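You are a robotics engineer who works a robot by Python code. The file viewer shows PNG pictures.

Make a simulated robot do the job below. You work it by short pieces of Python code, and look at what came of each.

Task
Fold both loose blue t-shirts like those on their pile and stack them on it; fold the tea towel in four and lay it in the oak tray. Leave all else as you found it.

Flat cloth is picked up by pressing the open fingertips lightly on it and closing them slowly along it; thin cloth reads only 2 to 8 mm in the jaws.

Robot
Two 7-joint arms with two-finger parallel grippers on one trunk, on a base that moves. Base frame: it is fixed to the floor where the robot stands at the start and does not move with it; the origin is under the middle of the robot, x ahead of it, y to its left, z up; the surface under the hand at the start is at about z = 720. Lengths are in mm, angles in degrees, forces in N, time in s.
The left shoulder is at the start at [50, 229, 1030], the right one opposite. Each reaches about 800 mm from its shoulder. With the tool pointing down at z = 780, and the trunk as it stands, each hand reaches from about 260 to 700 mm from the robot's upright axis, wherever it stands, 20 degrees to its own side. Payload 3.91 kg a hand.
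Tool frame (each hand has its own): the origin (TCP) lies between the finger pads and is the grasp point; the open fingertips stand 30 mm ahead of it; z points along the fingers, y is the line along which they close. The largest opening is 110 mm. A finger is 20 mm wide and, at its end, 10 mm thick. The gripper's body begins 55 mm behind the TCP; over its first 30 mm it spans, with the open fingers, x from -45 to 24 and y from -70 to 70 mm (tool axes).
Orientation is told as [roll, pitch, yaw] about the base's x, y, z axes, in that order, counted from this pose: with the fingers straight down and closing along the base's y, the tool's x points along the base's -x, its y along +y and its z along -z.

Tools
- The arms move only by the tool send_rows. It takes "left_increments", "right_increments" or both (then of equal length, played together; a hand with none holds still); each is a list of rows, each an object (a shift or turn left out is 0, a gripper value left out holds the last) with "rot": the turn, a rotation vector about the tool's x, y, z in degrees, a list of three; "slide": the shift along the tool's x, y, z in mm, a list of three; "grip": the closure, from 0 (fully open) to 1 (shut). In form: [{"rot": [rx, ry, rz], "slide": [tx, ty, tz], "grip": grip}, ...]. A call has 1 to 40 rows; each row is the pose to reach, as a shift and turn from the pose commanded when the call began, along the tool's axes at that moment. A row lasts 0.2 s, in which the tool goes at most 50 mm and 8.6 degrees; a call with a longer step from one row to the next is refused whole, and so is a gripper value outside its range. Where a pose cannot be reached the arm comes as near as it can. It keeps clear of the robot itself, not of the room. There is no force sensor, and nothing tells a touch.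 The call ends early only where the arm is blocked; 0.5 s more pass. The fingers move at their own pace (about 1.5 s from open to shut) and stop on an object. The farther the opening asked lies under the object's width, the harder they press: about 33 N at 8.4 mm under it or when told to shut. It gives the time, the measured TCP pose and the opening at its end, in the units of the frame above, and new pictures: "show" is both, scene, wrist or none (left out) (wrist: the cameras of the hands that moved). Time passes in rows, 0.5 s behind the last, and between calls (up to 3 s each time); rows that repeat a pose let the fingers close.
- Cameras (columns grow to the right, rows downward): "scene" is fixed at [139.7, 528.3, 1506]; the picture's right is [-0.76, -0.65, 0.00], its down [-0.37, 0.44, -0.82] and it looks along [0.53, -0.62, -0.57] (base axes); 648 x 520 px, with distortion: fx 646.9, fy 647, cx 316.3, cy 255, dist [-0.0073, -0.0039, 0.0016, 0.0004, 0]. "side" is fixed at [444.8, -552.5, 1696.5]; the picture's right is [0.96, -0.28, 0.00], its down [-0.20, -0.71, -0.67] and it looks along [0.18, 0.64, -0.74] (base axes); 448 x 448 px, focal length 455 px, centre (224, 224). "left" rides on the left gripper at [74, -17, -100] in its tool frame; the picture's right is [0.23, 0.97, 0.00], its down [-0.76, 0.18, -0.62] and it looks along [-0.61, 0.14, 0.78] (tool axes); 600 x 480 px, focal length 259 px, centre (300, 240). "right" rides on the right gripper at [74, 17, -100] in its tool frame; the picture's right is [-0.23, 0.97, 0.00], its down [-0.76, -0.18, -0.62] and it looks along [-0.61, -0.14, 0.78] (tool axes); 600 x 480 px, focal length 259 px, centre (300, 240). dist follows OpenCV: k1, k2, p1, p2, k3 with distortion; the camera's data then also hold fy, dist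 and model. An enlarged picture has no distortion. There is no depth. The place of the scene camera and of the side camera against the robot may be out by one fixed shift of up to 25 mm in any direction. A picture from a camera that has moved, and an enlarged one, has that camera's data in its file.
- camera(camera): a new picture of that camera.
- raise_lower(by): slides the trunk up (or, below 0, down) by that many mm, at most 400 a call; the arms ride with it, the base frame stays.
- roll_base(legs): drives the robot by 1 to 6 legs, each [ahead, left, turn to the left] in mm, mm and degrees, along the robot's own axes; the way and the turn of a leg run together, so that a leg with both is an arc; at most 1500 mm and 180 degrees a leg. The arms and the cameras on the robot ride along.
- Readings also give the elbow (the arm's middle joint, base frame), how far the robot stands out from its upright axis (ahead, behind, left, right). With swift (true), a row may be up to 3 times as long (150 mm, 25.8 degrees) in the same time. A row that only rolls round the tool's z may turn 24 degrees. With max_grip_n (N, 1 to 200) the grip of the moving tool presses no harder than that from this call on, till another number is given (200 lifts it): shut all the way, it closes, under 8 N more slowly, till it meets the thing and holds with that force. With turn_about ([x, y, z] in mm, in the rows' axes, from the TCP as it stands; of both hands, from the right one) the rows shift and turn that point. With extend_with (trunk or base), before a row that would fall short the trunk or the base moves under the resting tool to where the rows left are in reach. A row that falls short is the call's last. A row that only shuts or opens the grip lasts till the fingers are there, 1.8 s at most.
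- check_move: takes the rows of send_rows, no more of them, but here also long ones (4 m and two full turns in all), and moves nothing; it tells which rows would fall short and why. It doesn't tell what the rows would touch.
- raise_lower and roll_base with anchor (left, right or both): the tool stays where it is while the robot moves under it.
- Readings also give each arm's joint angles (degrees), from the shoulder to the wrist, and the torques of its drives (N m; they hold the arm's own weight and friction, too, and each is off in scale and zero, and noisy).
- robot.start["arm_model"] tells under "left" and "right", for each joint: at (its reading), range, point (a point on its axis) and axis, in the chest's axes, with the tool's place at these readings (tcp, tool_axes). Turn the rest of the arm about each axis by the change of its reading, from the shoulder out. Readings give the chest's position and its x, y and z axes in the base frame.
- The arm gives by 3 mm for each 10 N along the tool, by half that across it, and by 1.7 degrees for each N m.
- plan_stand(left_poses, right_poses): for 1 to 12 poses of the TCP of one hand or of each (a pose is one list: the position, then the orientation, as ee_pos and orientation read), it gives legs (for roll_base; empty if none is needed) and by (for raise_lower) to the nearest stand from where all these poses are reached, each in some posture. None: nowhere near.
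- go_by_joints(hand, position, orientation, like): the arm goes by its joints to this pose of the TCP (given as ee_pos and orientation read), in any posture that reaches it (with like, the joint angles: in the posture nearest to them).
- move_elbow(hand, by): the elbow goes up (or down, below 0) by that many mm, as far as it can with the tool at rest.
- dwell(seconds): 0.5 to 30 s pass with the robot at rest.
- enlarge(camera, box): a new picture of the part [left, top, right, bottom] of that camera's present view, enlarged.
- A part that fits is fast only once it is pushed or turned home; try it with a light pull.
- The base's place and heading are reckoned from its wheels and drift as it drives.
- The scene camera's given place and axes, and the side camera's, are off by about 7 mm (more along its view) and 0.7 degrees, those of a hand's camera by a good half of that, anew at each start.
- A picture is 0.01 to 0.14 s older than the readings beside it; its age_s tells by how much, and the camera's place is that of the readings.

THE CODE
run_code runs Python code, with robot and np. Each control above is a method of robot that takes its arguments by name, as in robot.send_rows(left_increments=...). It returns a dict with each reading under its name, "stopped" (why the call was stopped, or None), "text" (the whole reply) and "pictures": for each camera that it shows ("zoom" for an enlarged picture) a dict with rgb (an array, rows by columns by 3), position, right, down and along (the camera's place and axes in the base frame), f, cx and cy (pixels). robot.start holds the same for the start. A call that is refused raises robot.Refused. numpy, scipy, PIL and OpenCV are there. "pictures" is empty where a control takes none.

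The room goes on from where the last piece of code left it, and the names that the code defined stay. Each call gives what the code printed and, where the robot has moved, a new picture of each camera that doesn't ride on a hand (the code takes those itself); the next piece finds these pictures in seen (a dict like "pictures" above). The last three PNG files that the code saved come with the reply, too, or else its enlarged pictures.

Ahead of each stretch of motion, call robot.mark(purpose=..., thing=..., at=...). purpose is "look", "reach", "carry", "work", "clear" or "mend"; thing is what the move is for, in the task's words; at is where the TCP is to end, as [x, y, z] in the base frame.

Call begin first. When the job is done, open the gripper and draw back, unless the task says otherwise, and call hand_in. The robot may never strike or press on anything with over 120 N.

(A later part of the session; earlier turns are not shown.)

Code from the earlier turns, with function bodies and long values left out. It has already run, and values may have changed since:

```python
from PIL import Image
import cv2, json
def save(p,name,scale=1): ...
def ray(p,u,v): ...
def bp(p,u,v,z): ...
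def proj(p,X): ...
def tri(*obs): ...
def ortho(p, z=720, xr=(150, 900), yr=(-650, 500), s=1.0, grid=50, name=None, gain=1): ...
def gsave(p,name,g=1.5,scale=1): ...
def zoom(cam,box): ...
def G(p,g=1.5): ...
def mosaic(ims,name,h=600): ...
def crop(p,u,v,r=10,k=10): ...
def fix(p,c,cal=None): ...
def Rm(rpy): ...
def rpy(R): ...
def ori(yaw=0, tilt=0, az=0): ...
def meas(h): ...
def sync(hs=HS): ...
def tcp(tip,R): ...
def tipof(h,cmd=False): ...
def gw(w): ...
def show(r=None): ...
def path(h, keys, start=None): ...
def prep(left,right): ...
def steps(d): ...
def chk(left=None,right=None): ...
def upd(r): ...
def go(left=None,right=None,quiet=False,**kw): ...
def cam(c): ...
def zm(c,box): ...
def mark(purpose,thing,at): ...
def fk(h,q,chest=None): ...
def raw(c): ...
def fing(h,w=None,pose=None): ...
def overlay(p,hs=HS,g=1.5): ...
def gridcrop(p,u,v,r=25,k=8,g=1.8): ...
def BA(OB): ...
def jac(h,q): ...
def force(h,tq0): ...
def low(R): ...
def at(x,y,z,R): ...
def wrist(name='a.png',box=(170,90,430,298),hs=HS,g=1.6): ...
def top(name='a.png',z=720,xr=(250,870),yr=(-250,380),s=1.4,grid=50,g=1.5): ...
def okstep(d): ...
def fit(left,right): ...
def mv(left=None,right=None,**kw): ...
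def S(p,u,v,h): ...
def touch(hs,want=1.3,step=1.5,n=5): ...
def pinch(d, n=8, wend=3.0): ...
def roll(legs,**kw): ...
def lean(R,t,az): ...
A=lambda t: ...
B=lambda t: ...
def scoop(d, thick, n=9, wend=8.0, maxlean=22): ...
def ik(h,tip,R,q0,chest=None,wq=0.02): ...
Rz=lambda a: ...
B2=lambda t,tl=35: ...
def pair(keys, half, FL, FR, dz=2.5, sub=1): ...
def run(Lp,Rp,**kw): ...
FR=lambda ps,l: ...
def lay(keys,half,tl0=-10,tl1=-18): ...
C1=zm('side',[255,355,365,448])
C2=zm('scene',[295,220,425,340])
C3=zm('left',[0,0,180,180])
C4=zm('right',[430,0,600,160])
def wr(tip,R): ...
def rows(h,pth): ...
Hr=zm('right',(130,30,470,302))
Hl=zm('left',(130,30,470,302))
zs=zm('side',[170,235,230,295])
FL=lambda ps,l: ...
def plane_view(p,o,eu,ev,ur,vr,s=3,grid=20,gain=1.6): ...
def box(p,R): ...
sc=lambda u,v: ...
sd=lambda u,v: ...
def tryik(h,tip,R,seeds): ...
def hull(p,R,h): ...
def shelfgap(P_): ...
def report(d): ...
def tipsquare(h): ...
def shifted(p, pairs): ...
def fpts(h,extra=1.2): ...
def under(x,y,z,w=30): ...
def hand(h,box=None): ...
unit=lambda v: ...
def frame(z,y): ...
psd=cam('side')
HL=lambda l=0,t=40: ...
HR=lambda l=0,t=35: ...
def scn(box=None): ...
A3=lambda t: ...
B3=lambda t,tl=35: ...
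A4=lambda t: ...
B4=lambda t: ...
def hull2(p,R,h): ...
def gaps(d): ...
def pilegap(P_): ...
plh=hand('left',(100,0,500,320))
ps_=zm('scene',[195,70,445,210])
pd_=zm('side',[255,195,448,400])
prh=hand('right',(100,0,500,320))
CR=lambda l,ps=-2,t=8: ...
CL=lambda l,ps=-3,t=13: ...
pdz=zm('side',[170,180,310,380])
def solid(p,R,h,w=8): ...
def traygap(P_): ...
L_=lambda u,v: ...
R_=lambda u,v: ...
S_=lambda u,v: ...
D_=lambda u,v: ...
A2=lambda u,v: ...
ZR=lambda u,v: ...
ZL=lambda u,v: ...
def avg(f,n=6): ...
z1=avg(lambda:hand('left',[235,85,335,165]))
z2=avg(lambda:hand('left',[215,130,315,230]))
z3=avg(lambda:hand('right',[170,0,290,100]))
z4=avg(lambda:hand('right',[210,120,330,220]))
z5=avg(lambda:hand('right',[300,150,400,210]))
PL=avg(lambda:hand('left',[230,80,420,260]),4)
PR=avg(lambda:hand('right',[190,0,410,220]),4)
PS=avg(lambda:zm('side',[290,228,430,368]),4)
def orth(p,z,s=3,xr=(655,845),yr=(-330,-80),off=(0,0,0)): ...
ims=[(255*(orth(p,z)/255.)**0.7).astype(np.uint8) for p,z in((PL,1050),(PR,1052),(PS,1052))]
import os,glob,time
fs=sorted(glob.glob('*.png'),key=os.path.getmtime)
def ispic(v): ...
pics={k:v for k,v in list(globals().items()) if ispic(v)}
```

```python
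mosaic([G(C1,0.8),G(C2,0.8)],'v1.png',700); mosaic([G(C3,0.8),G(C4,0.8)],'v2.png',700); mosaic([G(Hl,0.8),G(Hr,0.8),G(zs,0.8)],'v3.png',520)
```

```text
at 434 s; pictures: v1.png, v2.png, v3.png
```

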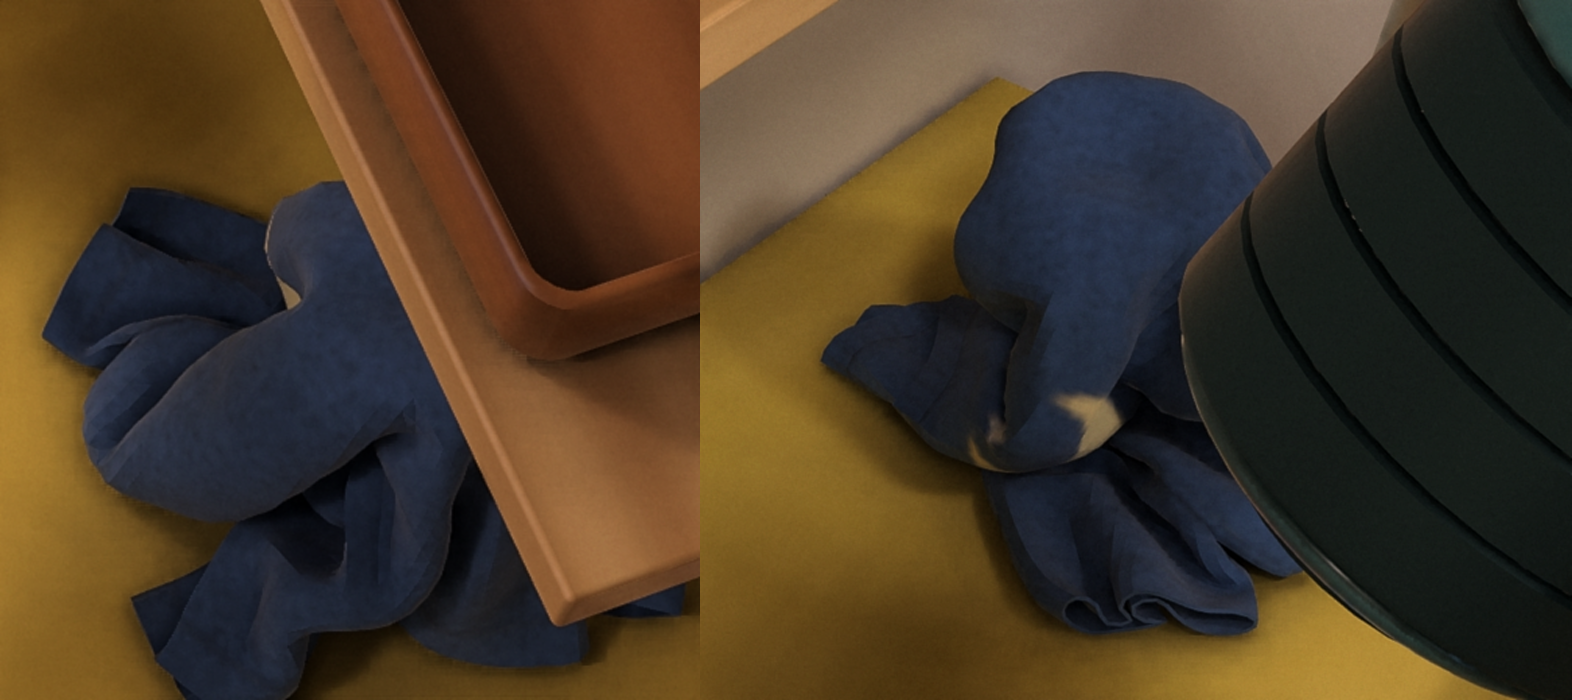

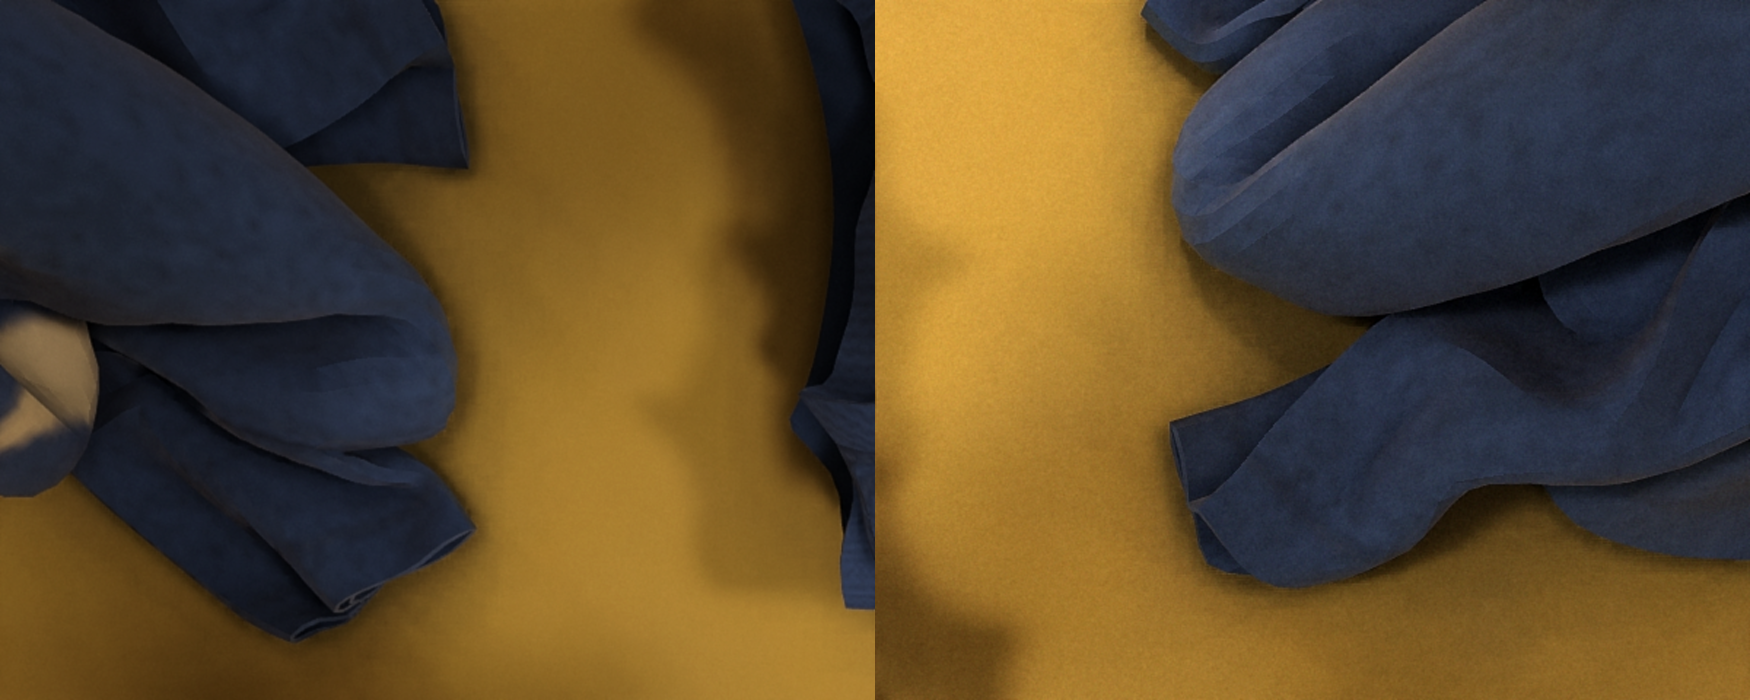

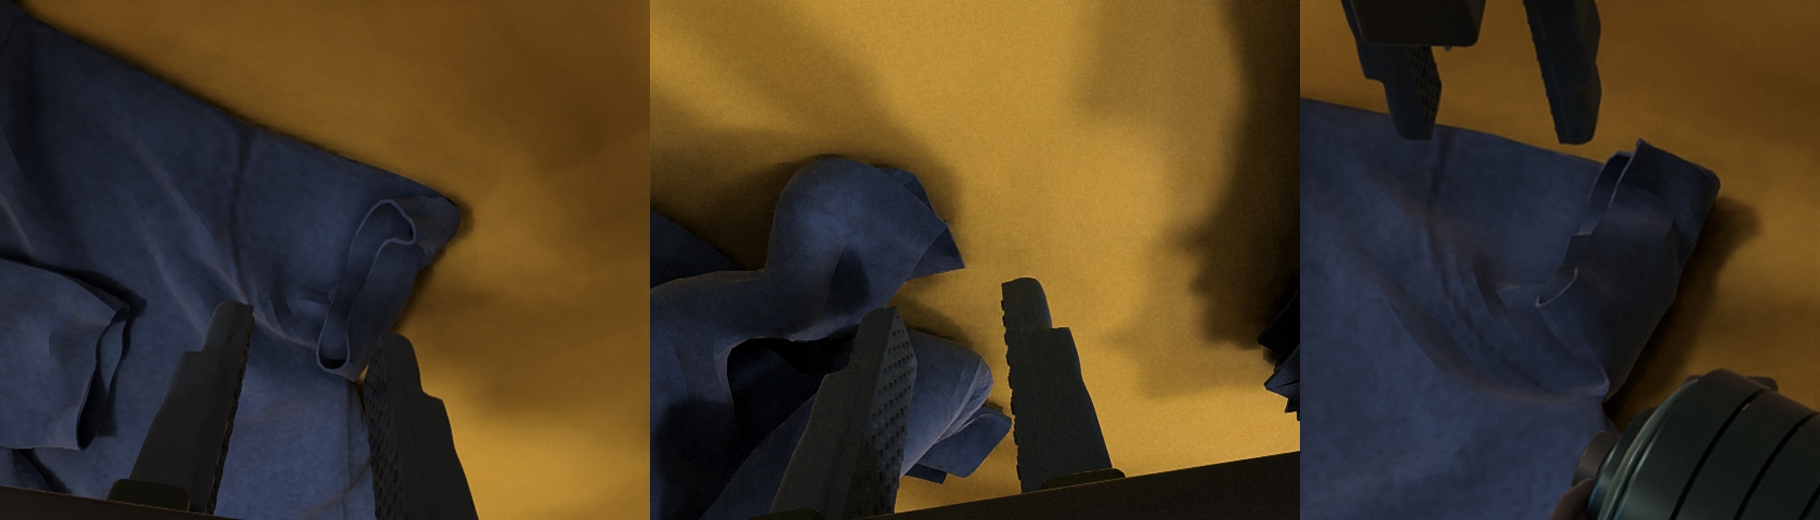

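```python
mosaic([G(prh,0.8),G(plh,0.8),G(psd,0.8)],'v1.png',520); mosaic([G(pd_,0.8),G(ps_,0.8),G(pdz,0.8)],'v2.png',560)
ims=[np.array(Image.open(f).convert('RGB')) for f in ('a.png','b.png','c.png')]; print([i.shape for i in ims])
W=1500; Image.fromarray(np.vstack([cv2.resize(i,(W,int(i.shape[0]*W/i.shape[1]))) for i in ims])).save('v3.png')
```

```text
[(621, 1748, 3), (900, 900, 3), (672, 1680, 3)]
at 434 s; pictures: v1.png, v2.png
```

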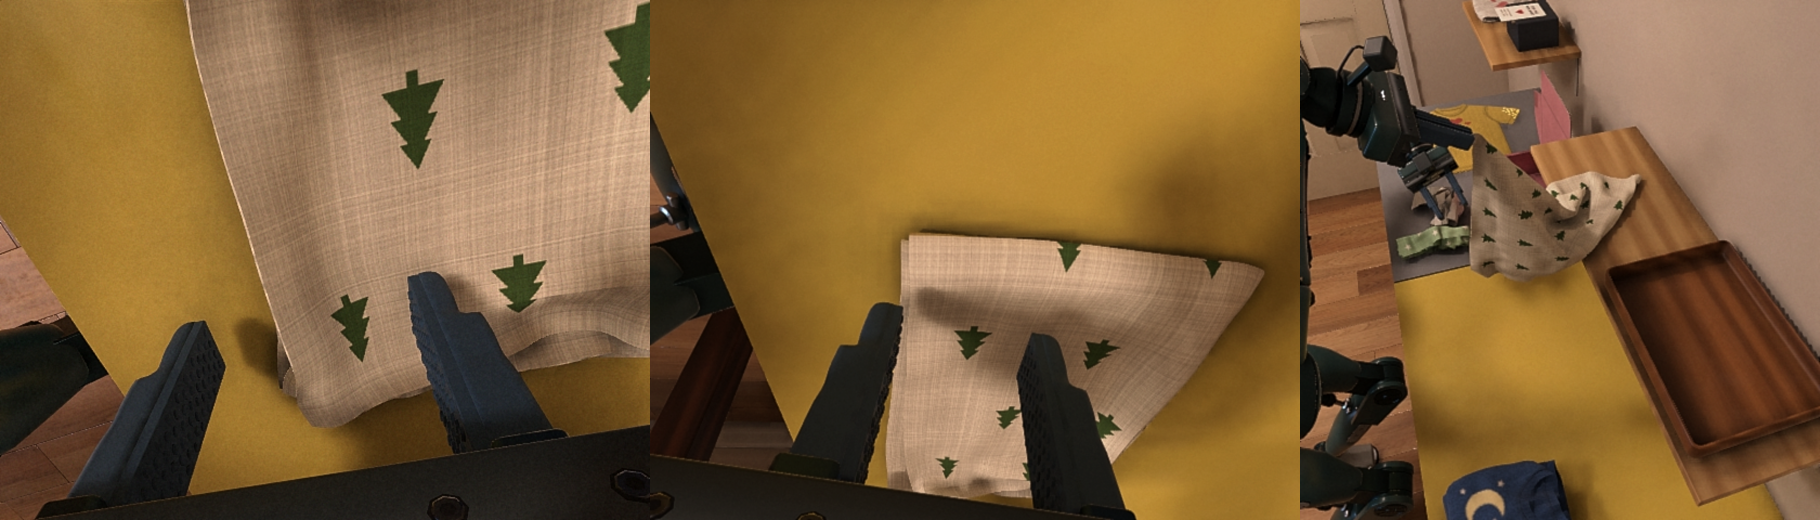

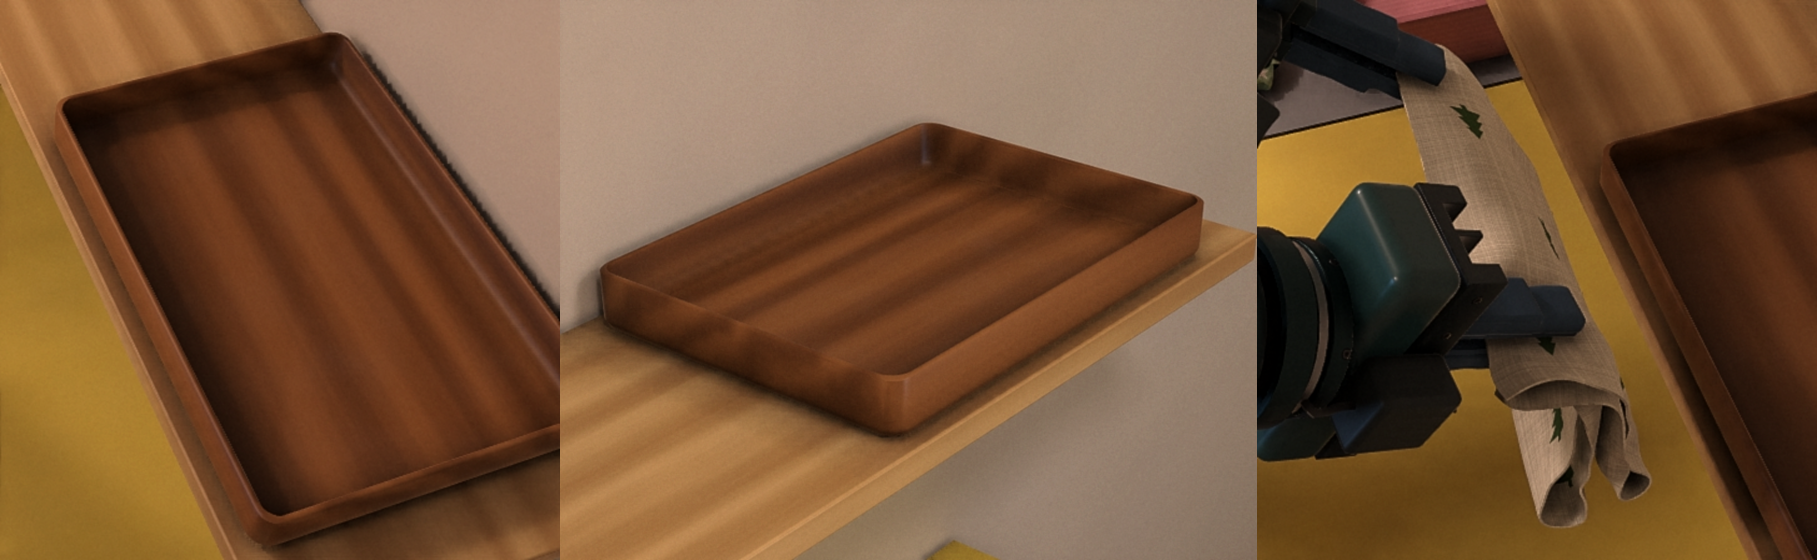

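```python
ps0=cam('scene')
o,dv=ray(ps0,478,140); print('room corner',(o+dv*(855-o[0])/dv[0]).round())
def campose(tip,R,h='right'):
    p=tip-30*R[:,2]; s=1 if h=='right' else -1
    return dict(position=p+R@np.array([74,17*s,-100.]),right=R@np.array([-0.23*s,0.97,0]),down=R@np.array([-0.76,-0.18*s,-0.62]),along=R@np.array([-0.61,-0.14*s,0.78]),f=259,cx=300,cy=240)
T=np.array([[700,-315,1046],[668,-313,1046],[825,-320,1046]])
for tip,yaw,pit in (((680,-470,1150),0,25),((675,-465,1150),10,25),((670,-460,1150),20,22),((665,-455,1150),35,25),((660,-470,1135),10,22)):
    R=ori(yaw,pit,yaw); c=campose(np.array(tip,float),R); C=c['position']
    t=(1075-T[0,2])/(C[2]-T[0,2])
    print(tip,yaw,pit,'cam',C.round(),'px',proj(c,T).round().tolist(),'ray at rim',(T[0]+t*(C-T[0])).round(),'yz angle',round(np.degrees(np.arctan2(C[2]-T[0,2],T[0,1]-C[1]))))
print([(j['range']) for j in robot.start['arm_model']['right']['joints']] if 'joints' in robot.start['arm_model']['right'] else robot.start['arm_model']['right'])
print({k:robot.start[k] for k in robot.start if 'ee_pos' in k or 'orient' in k})
```

```text
room corner [  855. -1005.   729.]
(680, -470, 1150) 0 25 cam [ 558. -453. 1237.] px [[496.0, 61.0], [523.0, 7.0], [442.0, 173.0]] ray at rim [ 678. -336. 1075.] yz angle 54
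(675, -465, 1150) 10 25 cam [ 552. -469. 1237.] px [[465.0, 102.0], [490.0, 62.0], [409.0, 193.0]] ray at rim [ 677. -339. 1075.] yz angle 51
(670, -460, 1150) 20 22 cam [ 554. -484. 1243.] px [[435.0, 140.0], [459.0, 109.0], [379.0, 216.0]] ray at rim [ 678. -340. 1075.] yz angle 49
(665, -455, 1150) 35 25 cam [ 555. -511. 1237.] px [[398.0, 162.0], [422.0, 140.0], [336.0, 221.0]] ray at rim [ 678. -345. 1075.] yz angle 44
(660, -470, 1135) 10 22 cam [ 542. -474. 1228.] px [[467.0, 135.0], [491.0, 100.0], [414.0, 217.0]] ray at rim [ 675. -340. 1075.] yz angle 49
{'at': [159.08, 21.69, -123.75, 66.45, -32.63, 115.23, -141.51], 'range': [[-66.0, 170.0], [-23.0, 147.0], [-147.0, 147.0], [2.0, 144.0], [-164.0, 164.0], [-115.0, 115.0], [-172.0, 172.0]], 'point': [[50.0, -164.6, 0.0], [50.0, -229.0, 0.0], [80.9, -263.4, 80.7], [165.4, -328.1, 270.8], [234.5, -287.3, 327.1], [379.1, -172.9, 414.5], [379.2, -172.8, 359.5]], 'axis': [[0.0, -1.0, 0.0], [0.9341, 0.0, -0.357], [0.3318, -0.3697, 0.8679], [-0.7033, 0.5162, 0.4887], [0.7089, 0.5606, 0.4281], [-0.6209, 0.7839, 0.0017], [0.0005, 0.0026, -1.0]], 'slides': [False, False, False, False, False, False, False], 'tcp': [379.2, -172.4, 224.5], 'tool_axes': [[-1.0, 0.0019, -0.0005], [0.0019, 1.0, 0.0026], [0.0005, 0.0026, -1.0]]}
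{'left_ee_pos': [313.0, 163.1, 1187.5], 'left_orientation': [0.2, 0.5, 0.1], 'right_ee_pos': [379.2, -172.3, 1254.5], 'right_orientation': [0.1, 0.0, -0.1]}
at 434 s; pictures: none, as the robot has not moved
```

```python
KL=[(16,(500,-10,1175),CL(28,6,10),110)]
KR=[(18,(650,-495,1138),ori(15,22,15),110)]
l_,r_=fit(KL,KR); r=chk(l_,r_); d,n=prep(l_,r_); gaps(d)
tg={h:[round(traygap(solid(p,R,h,110*(1-g)))) for p,R,g in v] for h,v in d.items()}; print(tg)
report(d)
```

```text
left rows 18 max step 16.6 max turn 0.6
right rows 18 max step 18.5 max turn 7.0
right hand would fall short: row 15, 16, 17, 18 (row 15: joint 7 at its end (1 is at the shoulder); short by 4.0 mm and 2.0 degrees; another posture of the arm reaches the last pose; with extend_with the robot looks for a place from which the rows are in reach)
gap [42, 48, 61, 78, 101, 127, 157, 190, 223, 257, 291, 317, 338, 356, 371, 381, 387, 390]
{'left': [48, 51, 56, 63, 72, 83, 92, 100, 111, 122, 132, 140, 147, 153, 157, 158, 158, 158], 'right': [56, 56, 55, 55, 54, 53, 54, 60, 70, 74, 78, 80, 83, 88, 94, 98, 101, 100]}
left shelf gap [87, 88, 91, 96, 102, 109, 119, 129, 140, 149, 157, 164, 171, 176, 180, 181, 181, 181]
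right shelf gap [96, 96, 96, 96, 95, 95, 95, 94, 94, 94, 95, 95, 96, 96, 97, 97, 98, 99]
hands gap [76, 85, 97, 111, 130, 154, 182, 214, 246, 280, 310, 335, 357, 376, 392, 403, 407, 406]
at 434 s; pictures: scene, side
```

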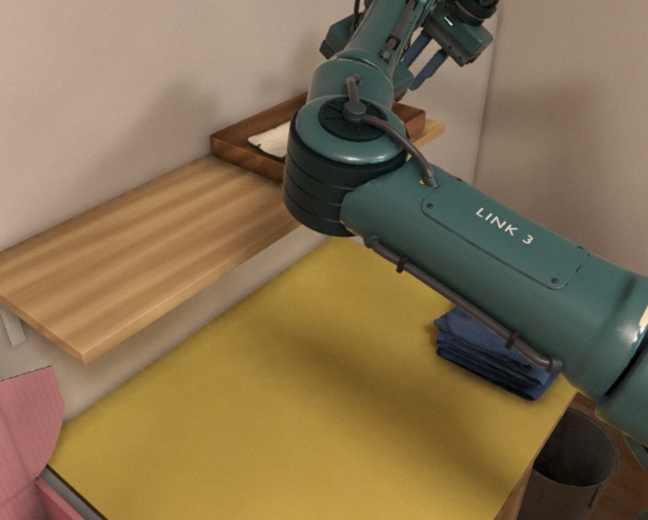

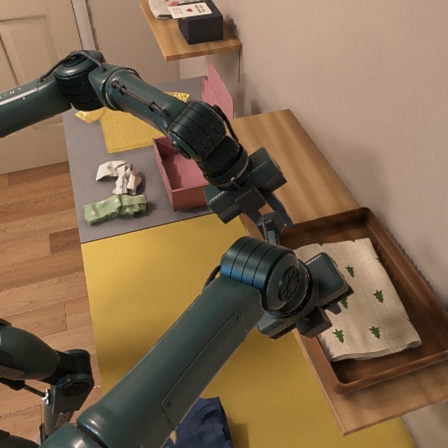

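```python
for tip,yaw,pit,az in (((650,-455,1140),-10,28,55),((645,-450,1140),-15,30,60),((640,-460,1140),-5,26,50),((640,-445,1140),-25,32,70)):
    R=ori(yaw,pit,az); c=campose(np.array(tip,float),R); C=c['position']
    t=(1075-T[0,2])/(C[2]-T[0,2])
    print(tip,yaw,pit,az,'cam',C.round(),'px',proj(c,T).round().tolist(),'ray at rim',(T[0]+t*(C-T[0])).round(),'yz angle',round(np.degrees(np.arctan2(C[2]-T[0,2],T[0,1]-C[1]))))
    l_,r_=fit(KL,[(16,tip,R,110)]); r=chk(l_,r_)
```

```text
(650, -455, 1140) -10 28 55 cam [ 546. -474. 1247.] px [[391.0, 105.0], [391.0, 70.0], [393.0, 195.0]] ray at rim [ 678. -338. 1075.] yz angle 52
left rows 16 max step 16.6 max turn 0.6
right rows 16 max step 17.8 max turn 5.6
every row is in reach
(645, -450, 1140) -15 30 60 cam [ 546. -470. 1251.] px [[379.0, 109.0], [375.0, 76.0], [393.0, 195.0]] ray at rim [ 678. -337. 1075.] yz angle 53
left rows 16 max step 16.6 max turn 0.6
right rows 16 max step 17.4 max turn 5.2
every row is in reach
(640, -460, 1140) -5 26 50 cam [ 533. -478. 1244.] px [[404.0, 119.0], [408.0, 85.0], [395.0, 203.0]] ray at rim [ 676. -339. 1075.] yz angle 51
left rows 16 max step 16.6 max turn 0.6
right rows 16 max step 18.2 max turn 6.0
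every row is in reach
(640, -445, 1140) -25 32 70 cam [ 555. -466. 1263.] px [[370.0, 116.0], [358.0, 86.0], [405.0, 196.0]] ray at rim [ 681. -335. 1075.] yz angle 55
left rows 16 max step 16.6 max turn 0.6
right rows 16 max step 17.1 max turn 4.6
every row is in reach
at 434 s; pictures: scene, side
```

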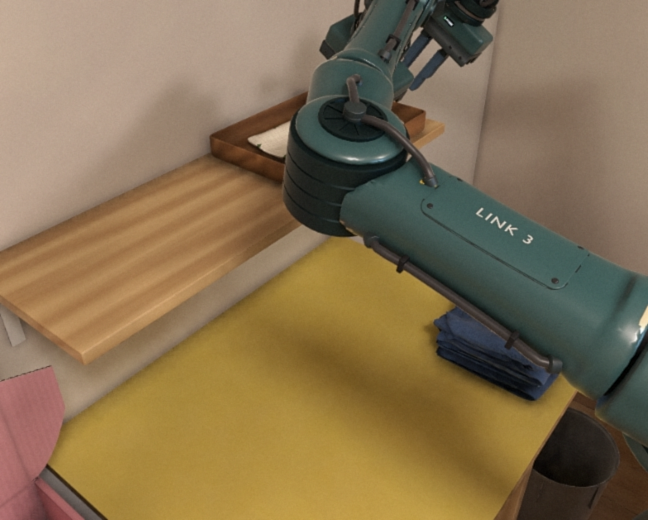

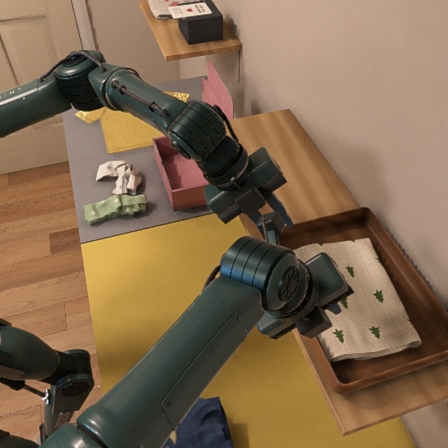

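```python
tip,R=(660,-487,1122),ori(-12,32,50)
c=campose(np.array(tip,float),R); C=c['position']; t=(1075-T[0,2])/(C[2]-T[0,2])
print('cam',C.round(),'px',proj(c,T).round().tolist(),'ray at rim',(T[0]+t*(C-T[0])).round())
l_,r_=fit(KL,[(16,tip,R,110)]); r=chk(l_,r_); d,n=prep(l_,r_); gaps(d)
tg={h:[round(traygap(solid(p,R,h,110*(1-g)))) for p,R,g in v] for h,v in d.items()}; print(tg); report(d)
if 'every row' in r['text'] and min(tg['left']+tg['right'])>=30:
    mark("look","open end of the folded tea towel in the oak tray",d['right'][-1][0])
    go(l_,r_)
    hr=hand('right'); u,v=proj(hr,T[0]); print(u,v)
    zr=avg(lambda:hand('right',[int(u-60),int(v-55),int(u+60),int(v+110)]))
    mosaic([G(hr,0.8)[::-1,::-1],G(zr,0.7)[::-1,::-1]],'v1.png',720)
    zr2=avg(lambda:hand('right',[int(u-50),int(v-45),int(u+50),int(v+35)]))
    mosaic([G(zr2,0.55)[::-1,::-1]],'v2.png',1000)
```

```text
cam [ 549. -505. 1222.] px [[424.0, 66.0], [428.0, 24.0], [415.0, 168.0]] ray at rim [ 675. -346. 1075.]
left rows 16 max step 16.6 max turn 0.6
right rows 16 max step 21.0 max turn 5.4
every row is in reach
gap [44, 53, 69, 91, 117, 148, 181, 217, 253, 289, 323, 354, 381, 402, 412, 416]
{'left': [48, 51, 56, 63, 72, 83, 92, 100, 111, 122, 132, 140, 147, 153, 157, 158], 'right': [56, 55, 52, 49, 47, 44, 46, 54, 68, 77, 86, 92, 97, 102, 104, 104]}
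left shelf gap [87, 88, 91, 96, 102, 109, 119, 129, 140, 149, 157, 164, 171, 176, 180, 181]
right shelf gap [95, 95, 94, 92, 91, 89, 86, 84, 81, 79, 77, 75, 74, 73, 72, 72]
hands gap [78, 89, 105, 123, 147, 175, 207, 242, 277, 312, 346, 377, 401, 418, 428, 432]
t 438.2 stopped None base [38.9, -54.7, 0.8] chest [40.1, -56.6, 1197.4]
  left tip [ 500.5  -10.1 1175.7] rpy [28.7, -9.0, -89.0] w 110.0 err [0.3 0.1 0.6] elb [348.8, 308.0, 1298.9]
     q [110.5, 29.0, -80.4, 110.2, 86.0, -90.2, -4.8] tq [12.65, -0.31, 7.47, -2.7, -0.63, 0.21, -0.15]
  right tip [ 659.7 -486.4 1123.2] rpy [28.6, -14.4, -15.9] w 109.5 err [-0.3  0.8  1.3] elb [308.1, -507.0, 1212.0]
     q [91.1, 49.2, -60.4, 42.8, -85.8, 92.9, -172.1] tq [13.59, -0.25, 3.59, 1.96, 0.51, -0.29, 0.19]
416.9487848055947 57.54735458647815
at 438 s; pictures: scene, side, v1.png, v2.png
```

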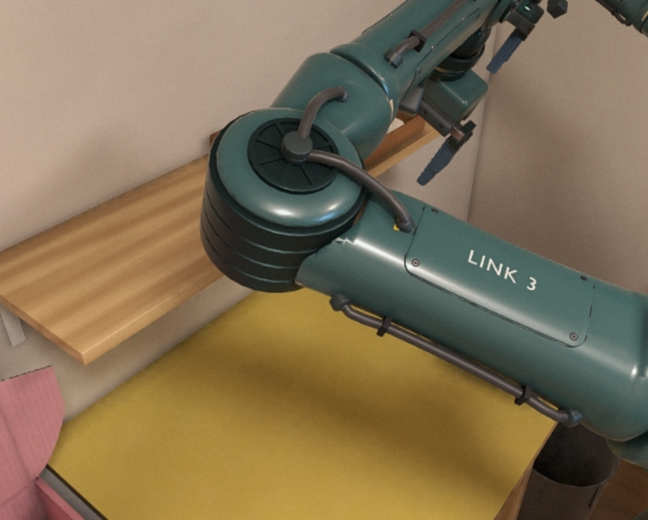

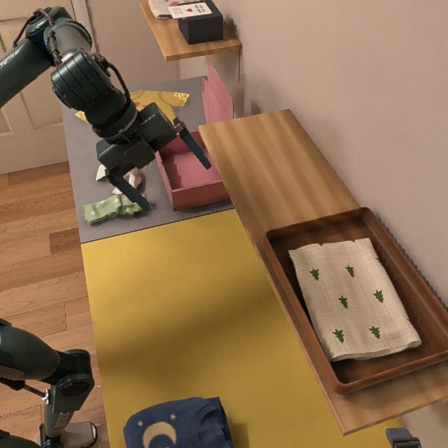

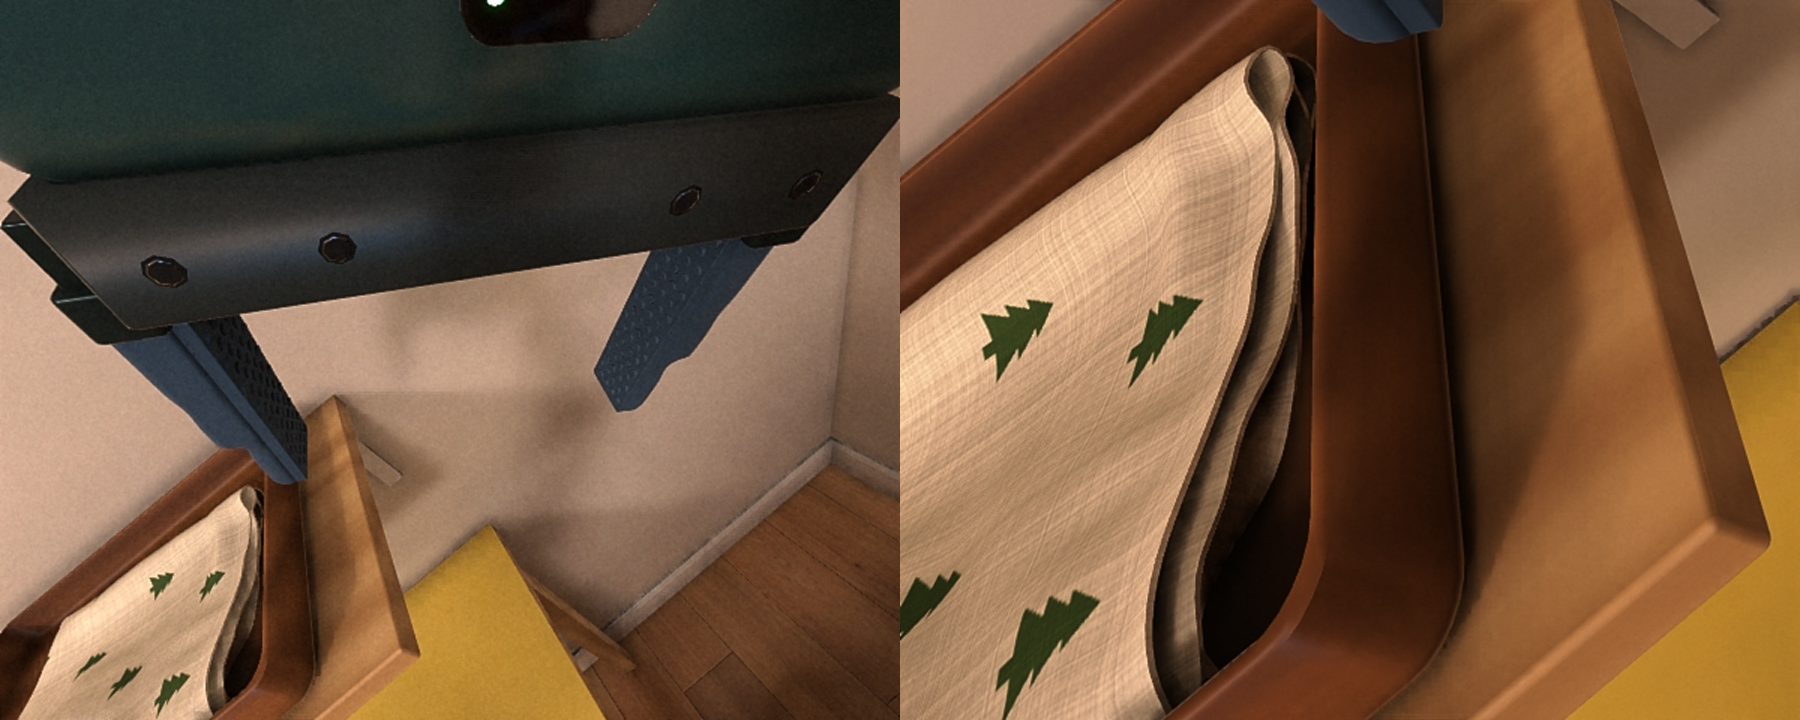

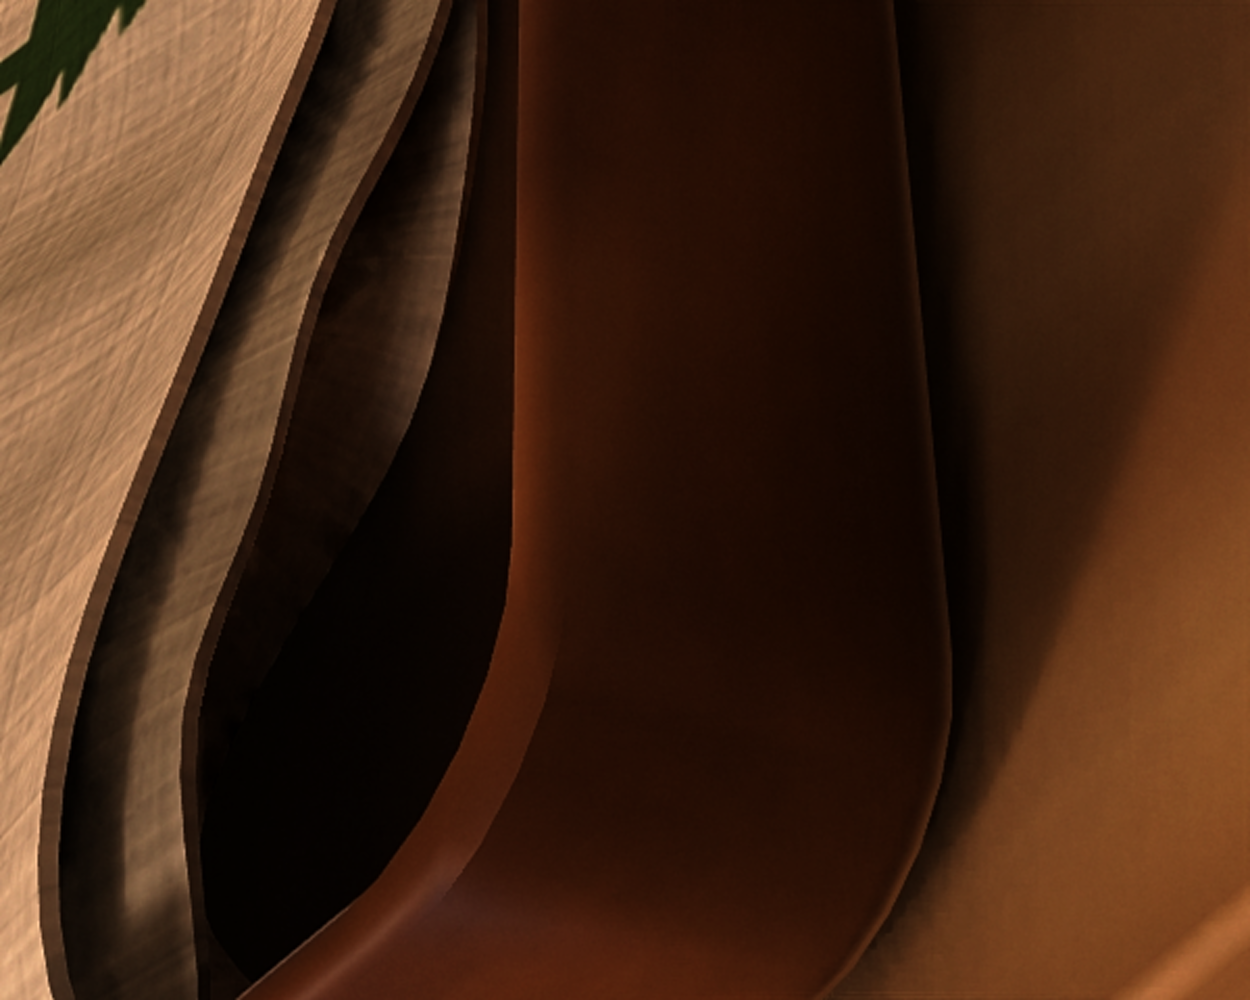

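```python
ims=[hand('right',[408,8,462,92]) for i in range(12)]
z=dict(ims[0]); f=np.mean([q['rgb'].astype(float) for q in ims],0)
g=(np.clip(f/110,0,1)**0.42*255).astype(np.uint8)
mosaic([g[::-1,::-1]],'v1.png',1100)
ims=[hand('right',[385,70,440,165]) for i in range(6)]
f2=np.mean([q['rgb'].astype(float) for q in ims],0)
mosaic([(np.clip(f2/200,0,1)**0.55*255).astype(np.uint8)[::-1,::-1]],'v2.png',1000)
a=avg(lambda:zm('side',[262,200,448,395])); mosaic([G(a,0.8)],'v3.png',900)
```

```text
at 438 s; pictures: v1.png, v2.png, v3.png
```

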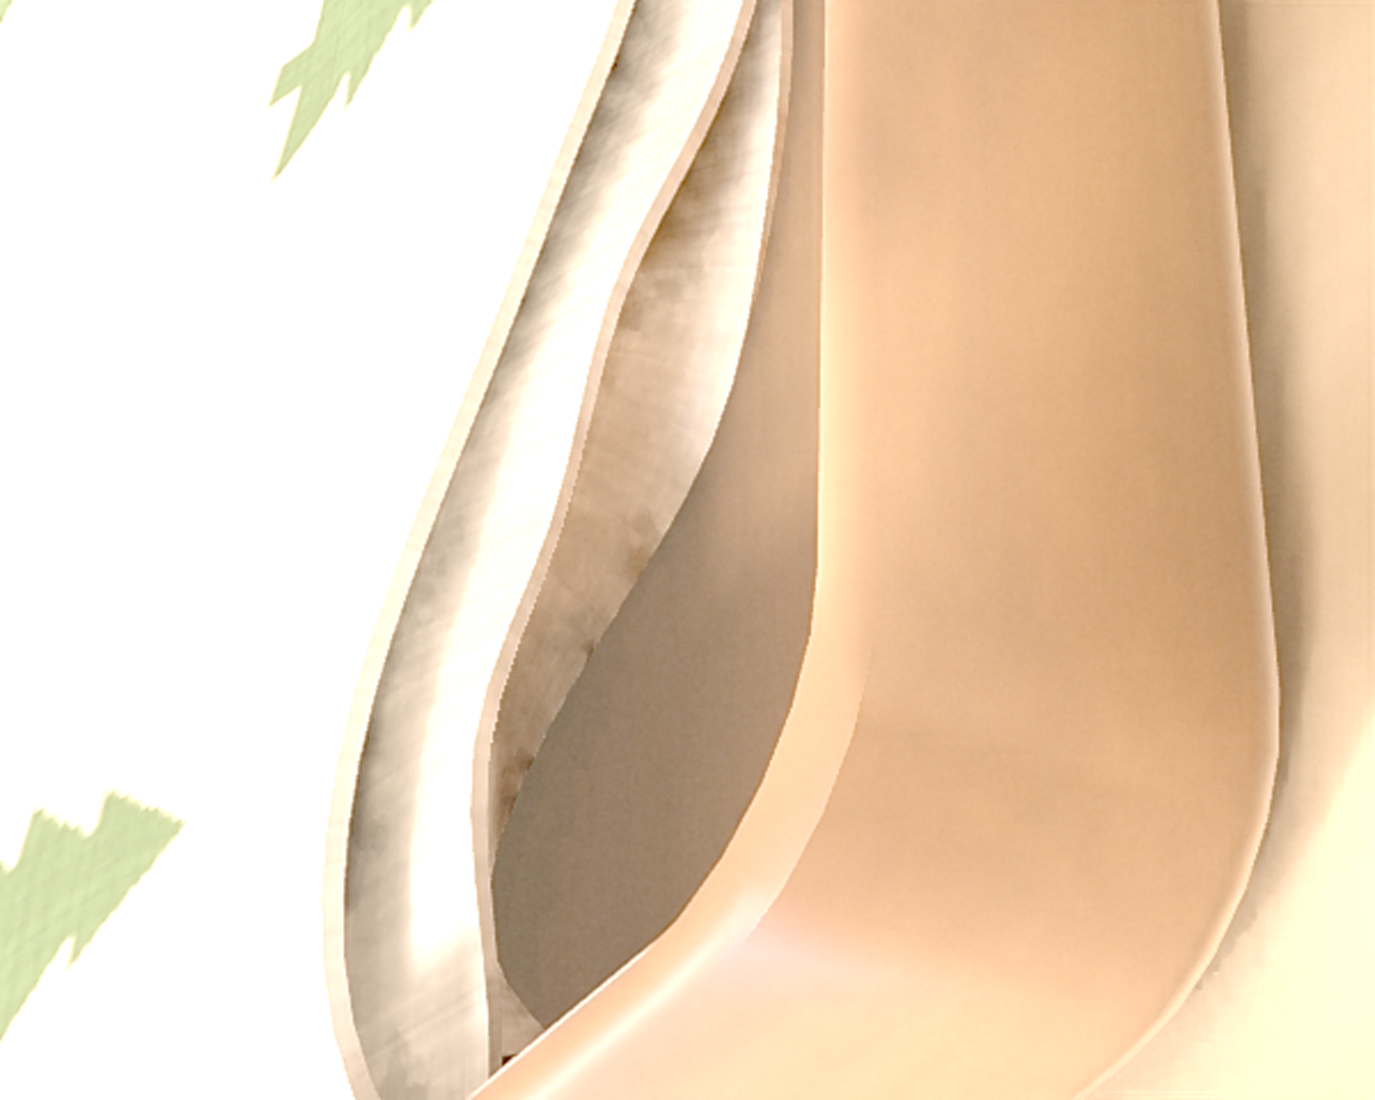

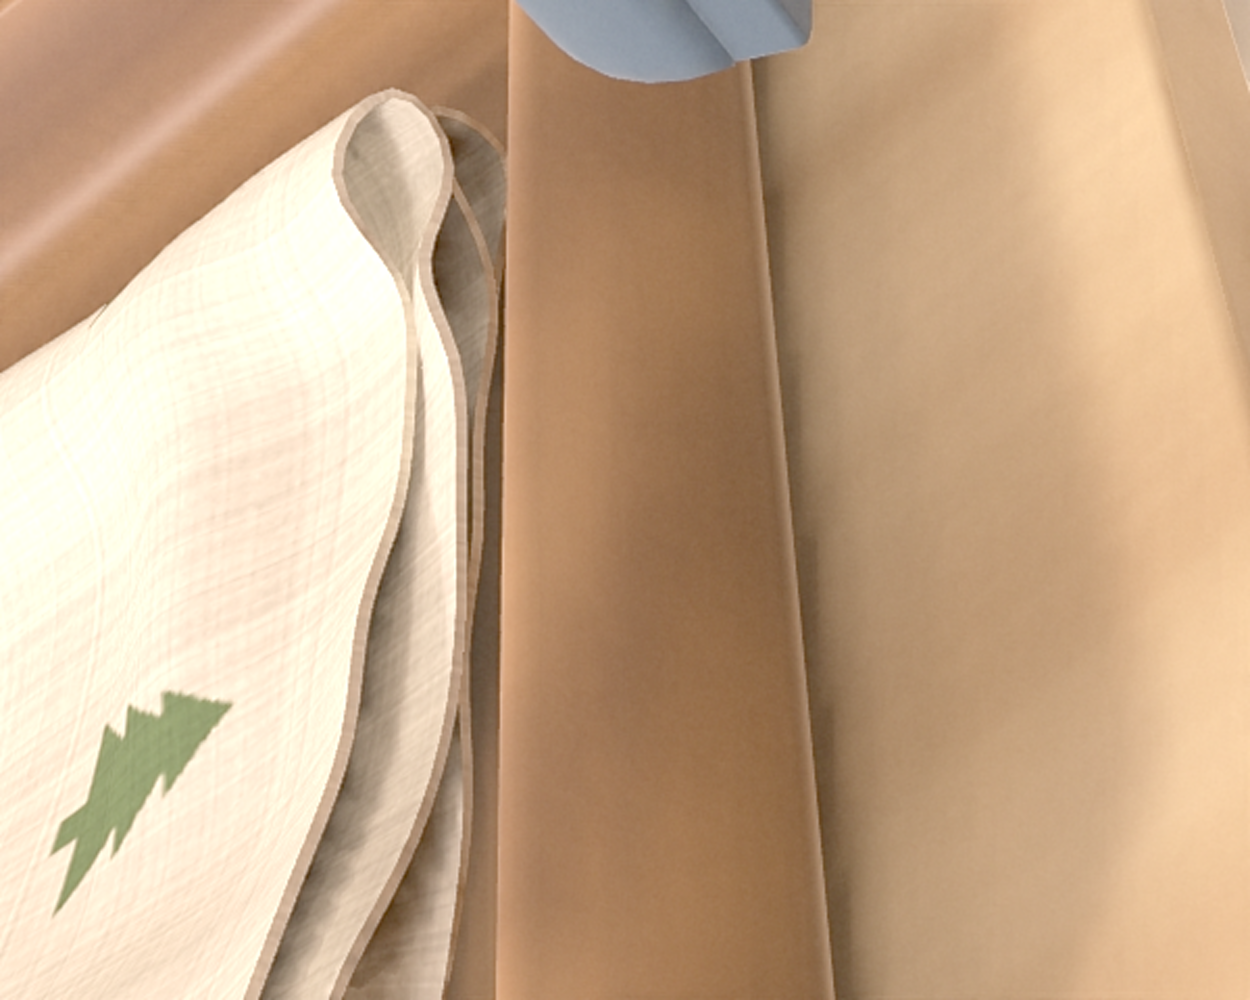

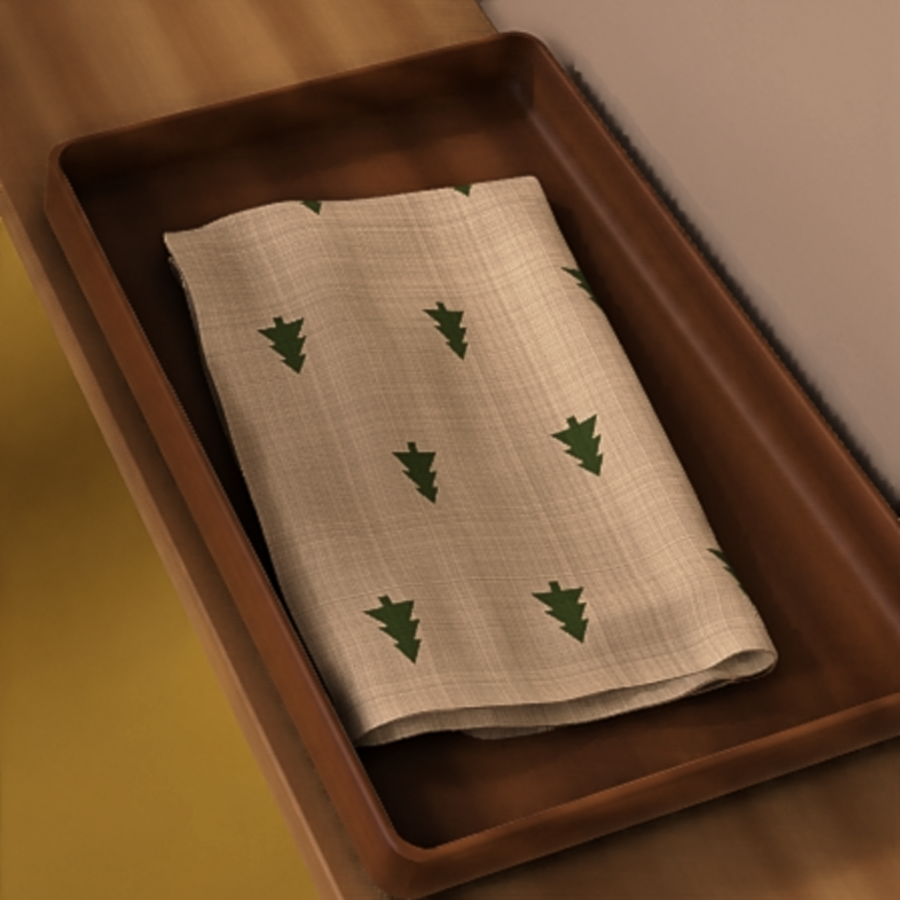

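```python
KR=[(8,(530,-470,1175),ori(-22,24,40),110)]
l_,r_=fit(None,KR); r=chk(l_,r_); d,n=prep(l_,r_)
print([round(traygap(solid(p,R,'right',110))) for p,R,g in d['right']])
if 'every row' in r['text']:
    mark("clear","folded tea towel in the oak tray",d['right'][-1][0])
    go(None,r_)
s0=robot.start['pictures']; print(s0.keys())
mosaic([s0['side']['rgb'],cam('side')['rgb']],'v1.png',800)
mosaic([s0['scene']['rgb'],cam('scene')['rgb']],'v2.png',700)
p1=avg(lambda:zm('side',[110,360,250,448]),3); hr=hand('right'); hl=hand('left')
mosaic([G(p1,0.7),G(hr,0.8)[::-1,::-1],G(hl,0.8)],'v3.png',560)
```

```text
right rows 8 max step 26.1 max turn 2.0
every row is in reach
[105, 107, 114, 125, 139, 151, 161, 164]
t 440.3 stopped None base [38.9, -54.7, 0.8] chest [40.1, -56.6, 1197.4]
  left tip [ 500.5  -10.1 1175.7] rpy [28.7, -9.0, -89.0] w 110.0 err [0.3 0.1 0.6] elb [348.8, 308.0, 1298.9]
     q [110.5, 29.0, -80.4, 110.2, 86.1, -90.2, -4.8] tq [13.19, -0.05, 7.5, -2.58, -0.65, 0.2, -0.12]
  right tip [ 530.1 -469.8 1175.8] rpy [21.2, -11.2, -24.2] w 109.5 err [0.  0.3 0.8] elb [214.0, -570.2, 1210.9]
     q [91.4, 70.2, -57.5, 85.2, -82.8, 101.6, -139.3] tq [9.99, -0.86, 5.06, -0.49, 0.14, -0.21, 0.1]
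dict_keys(['scene', 'right', 'left', 'side'])
at 440 s; pictures: scene, side, v1.png, v2.png, v3.png
```

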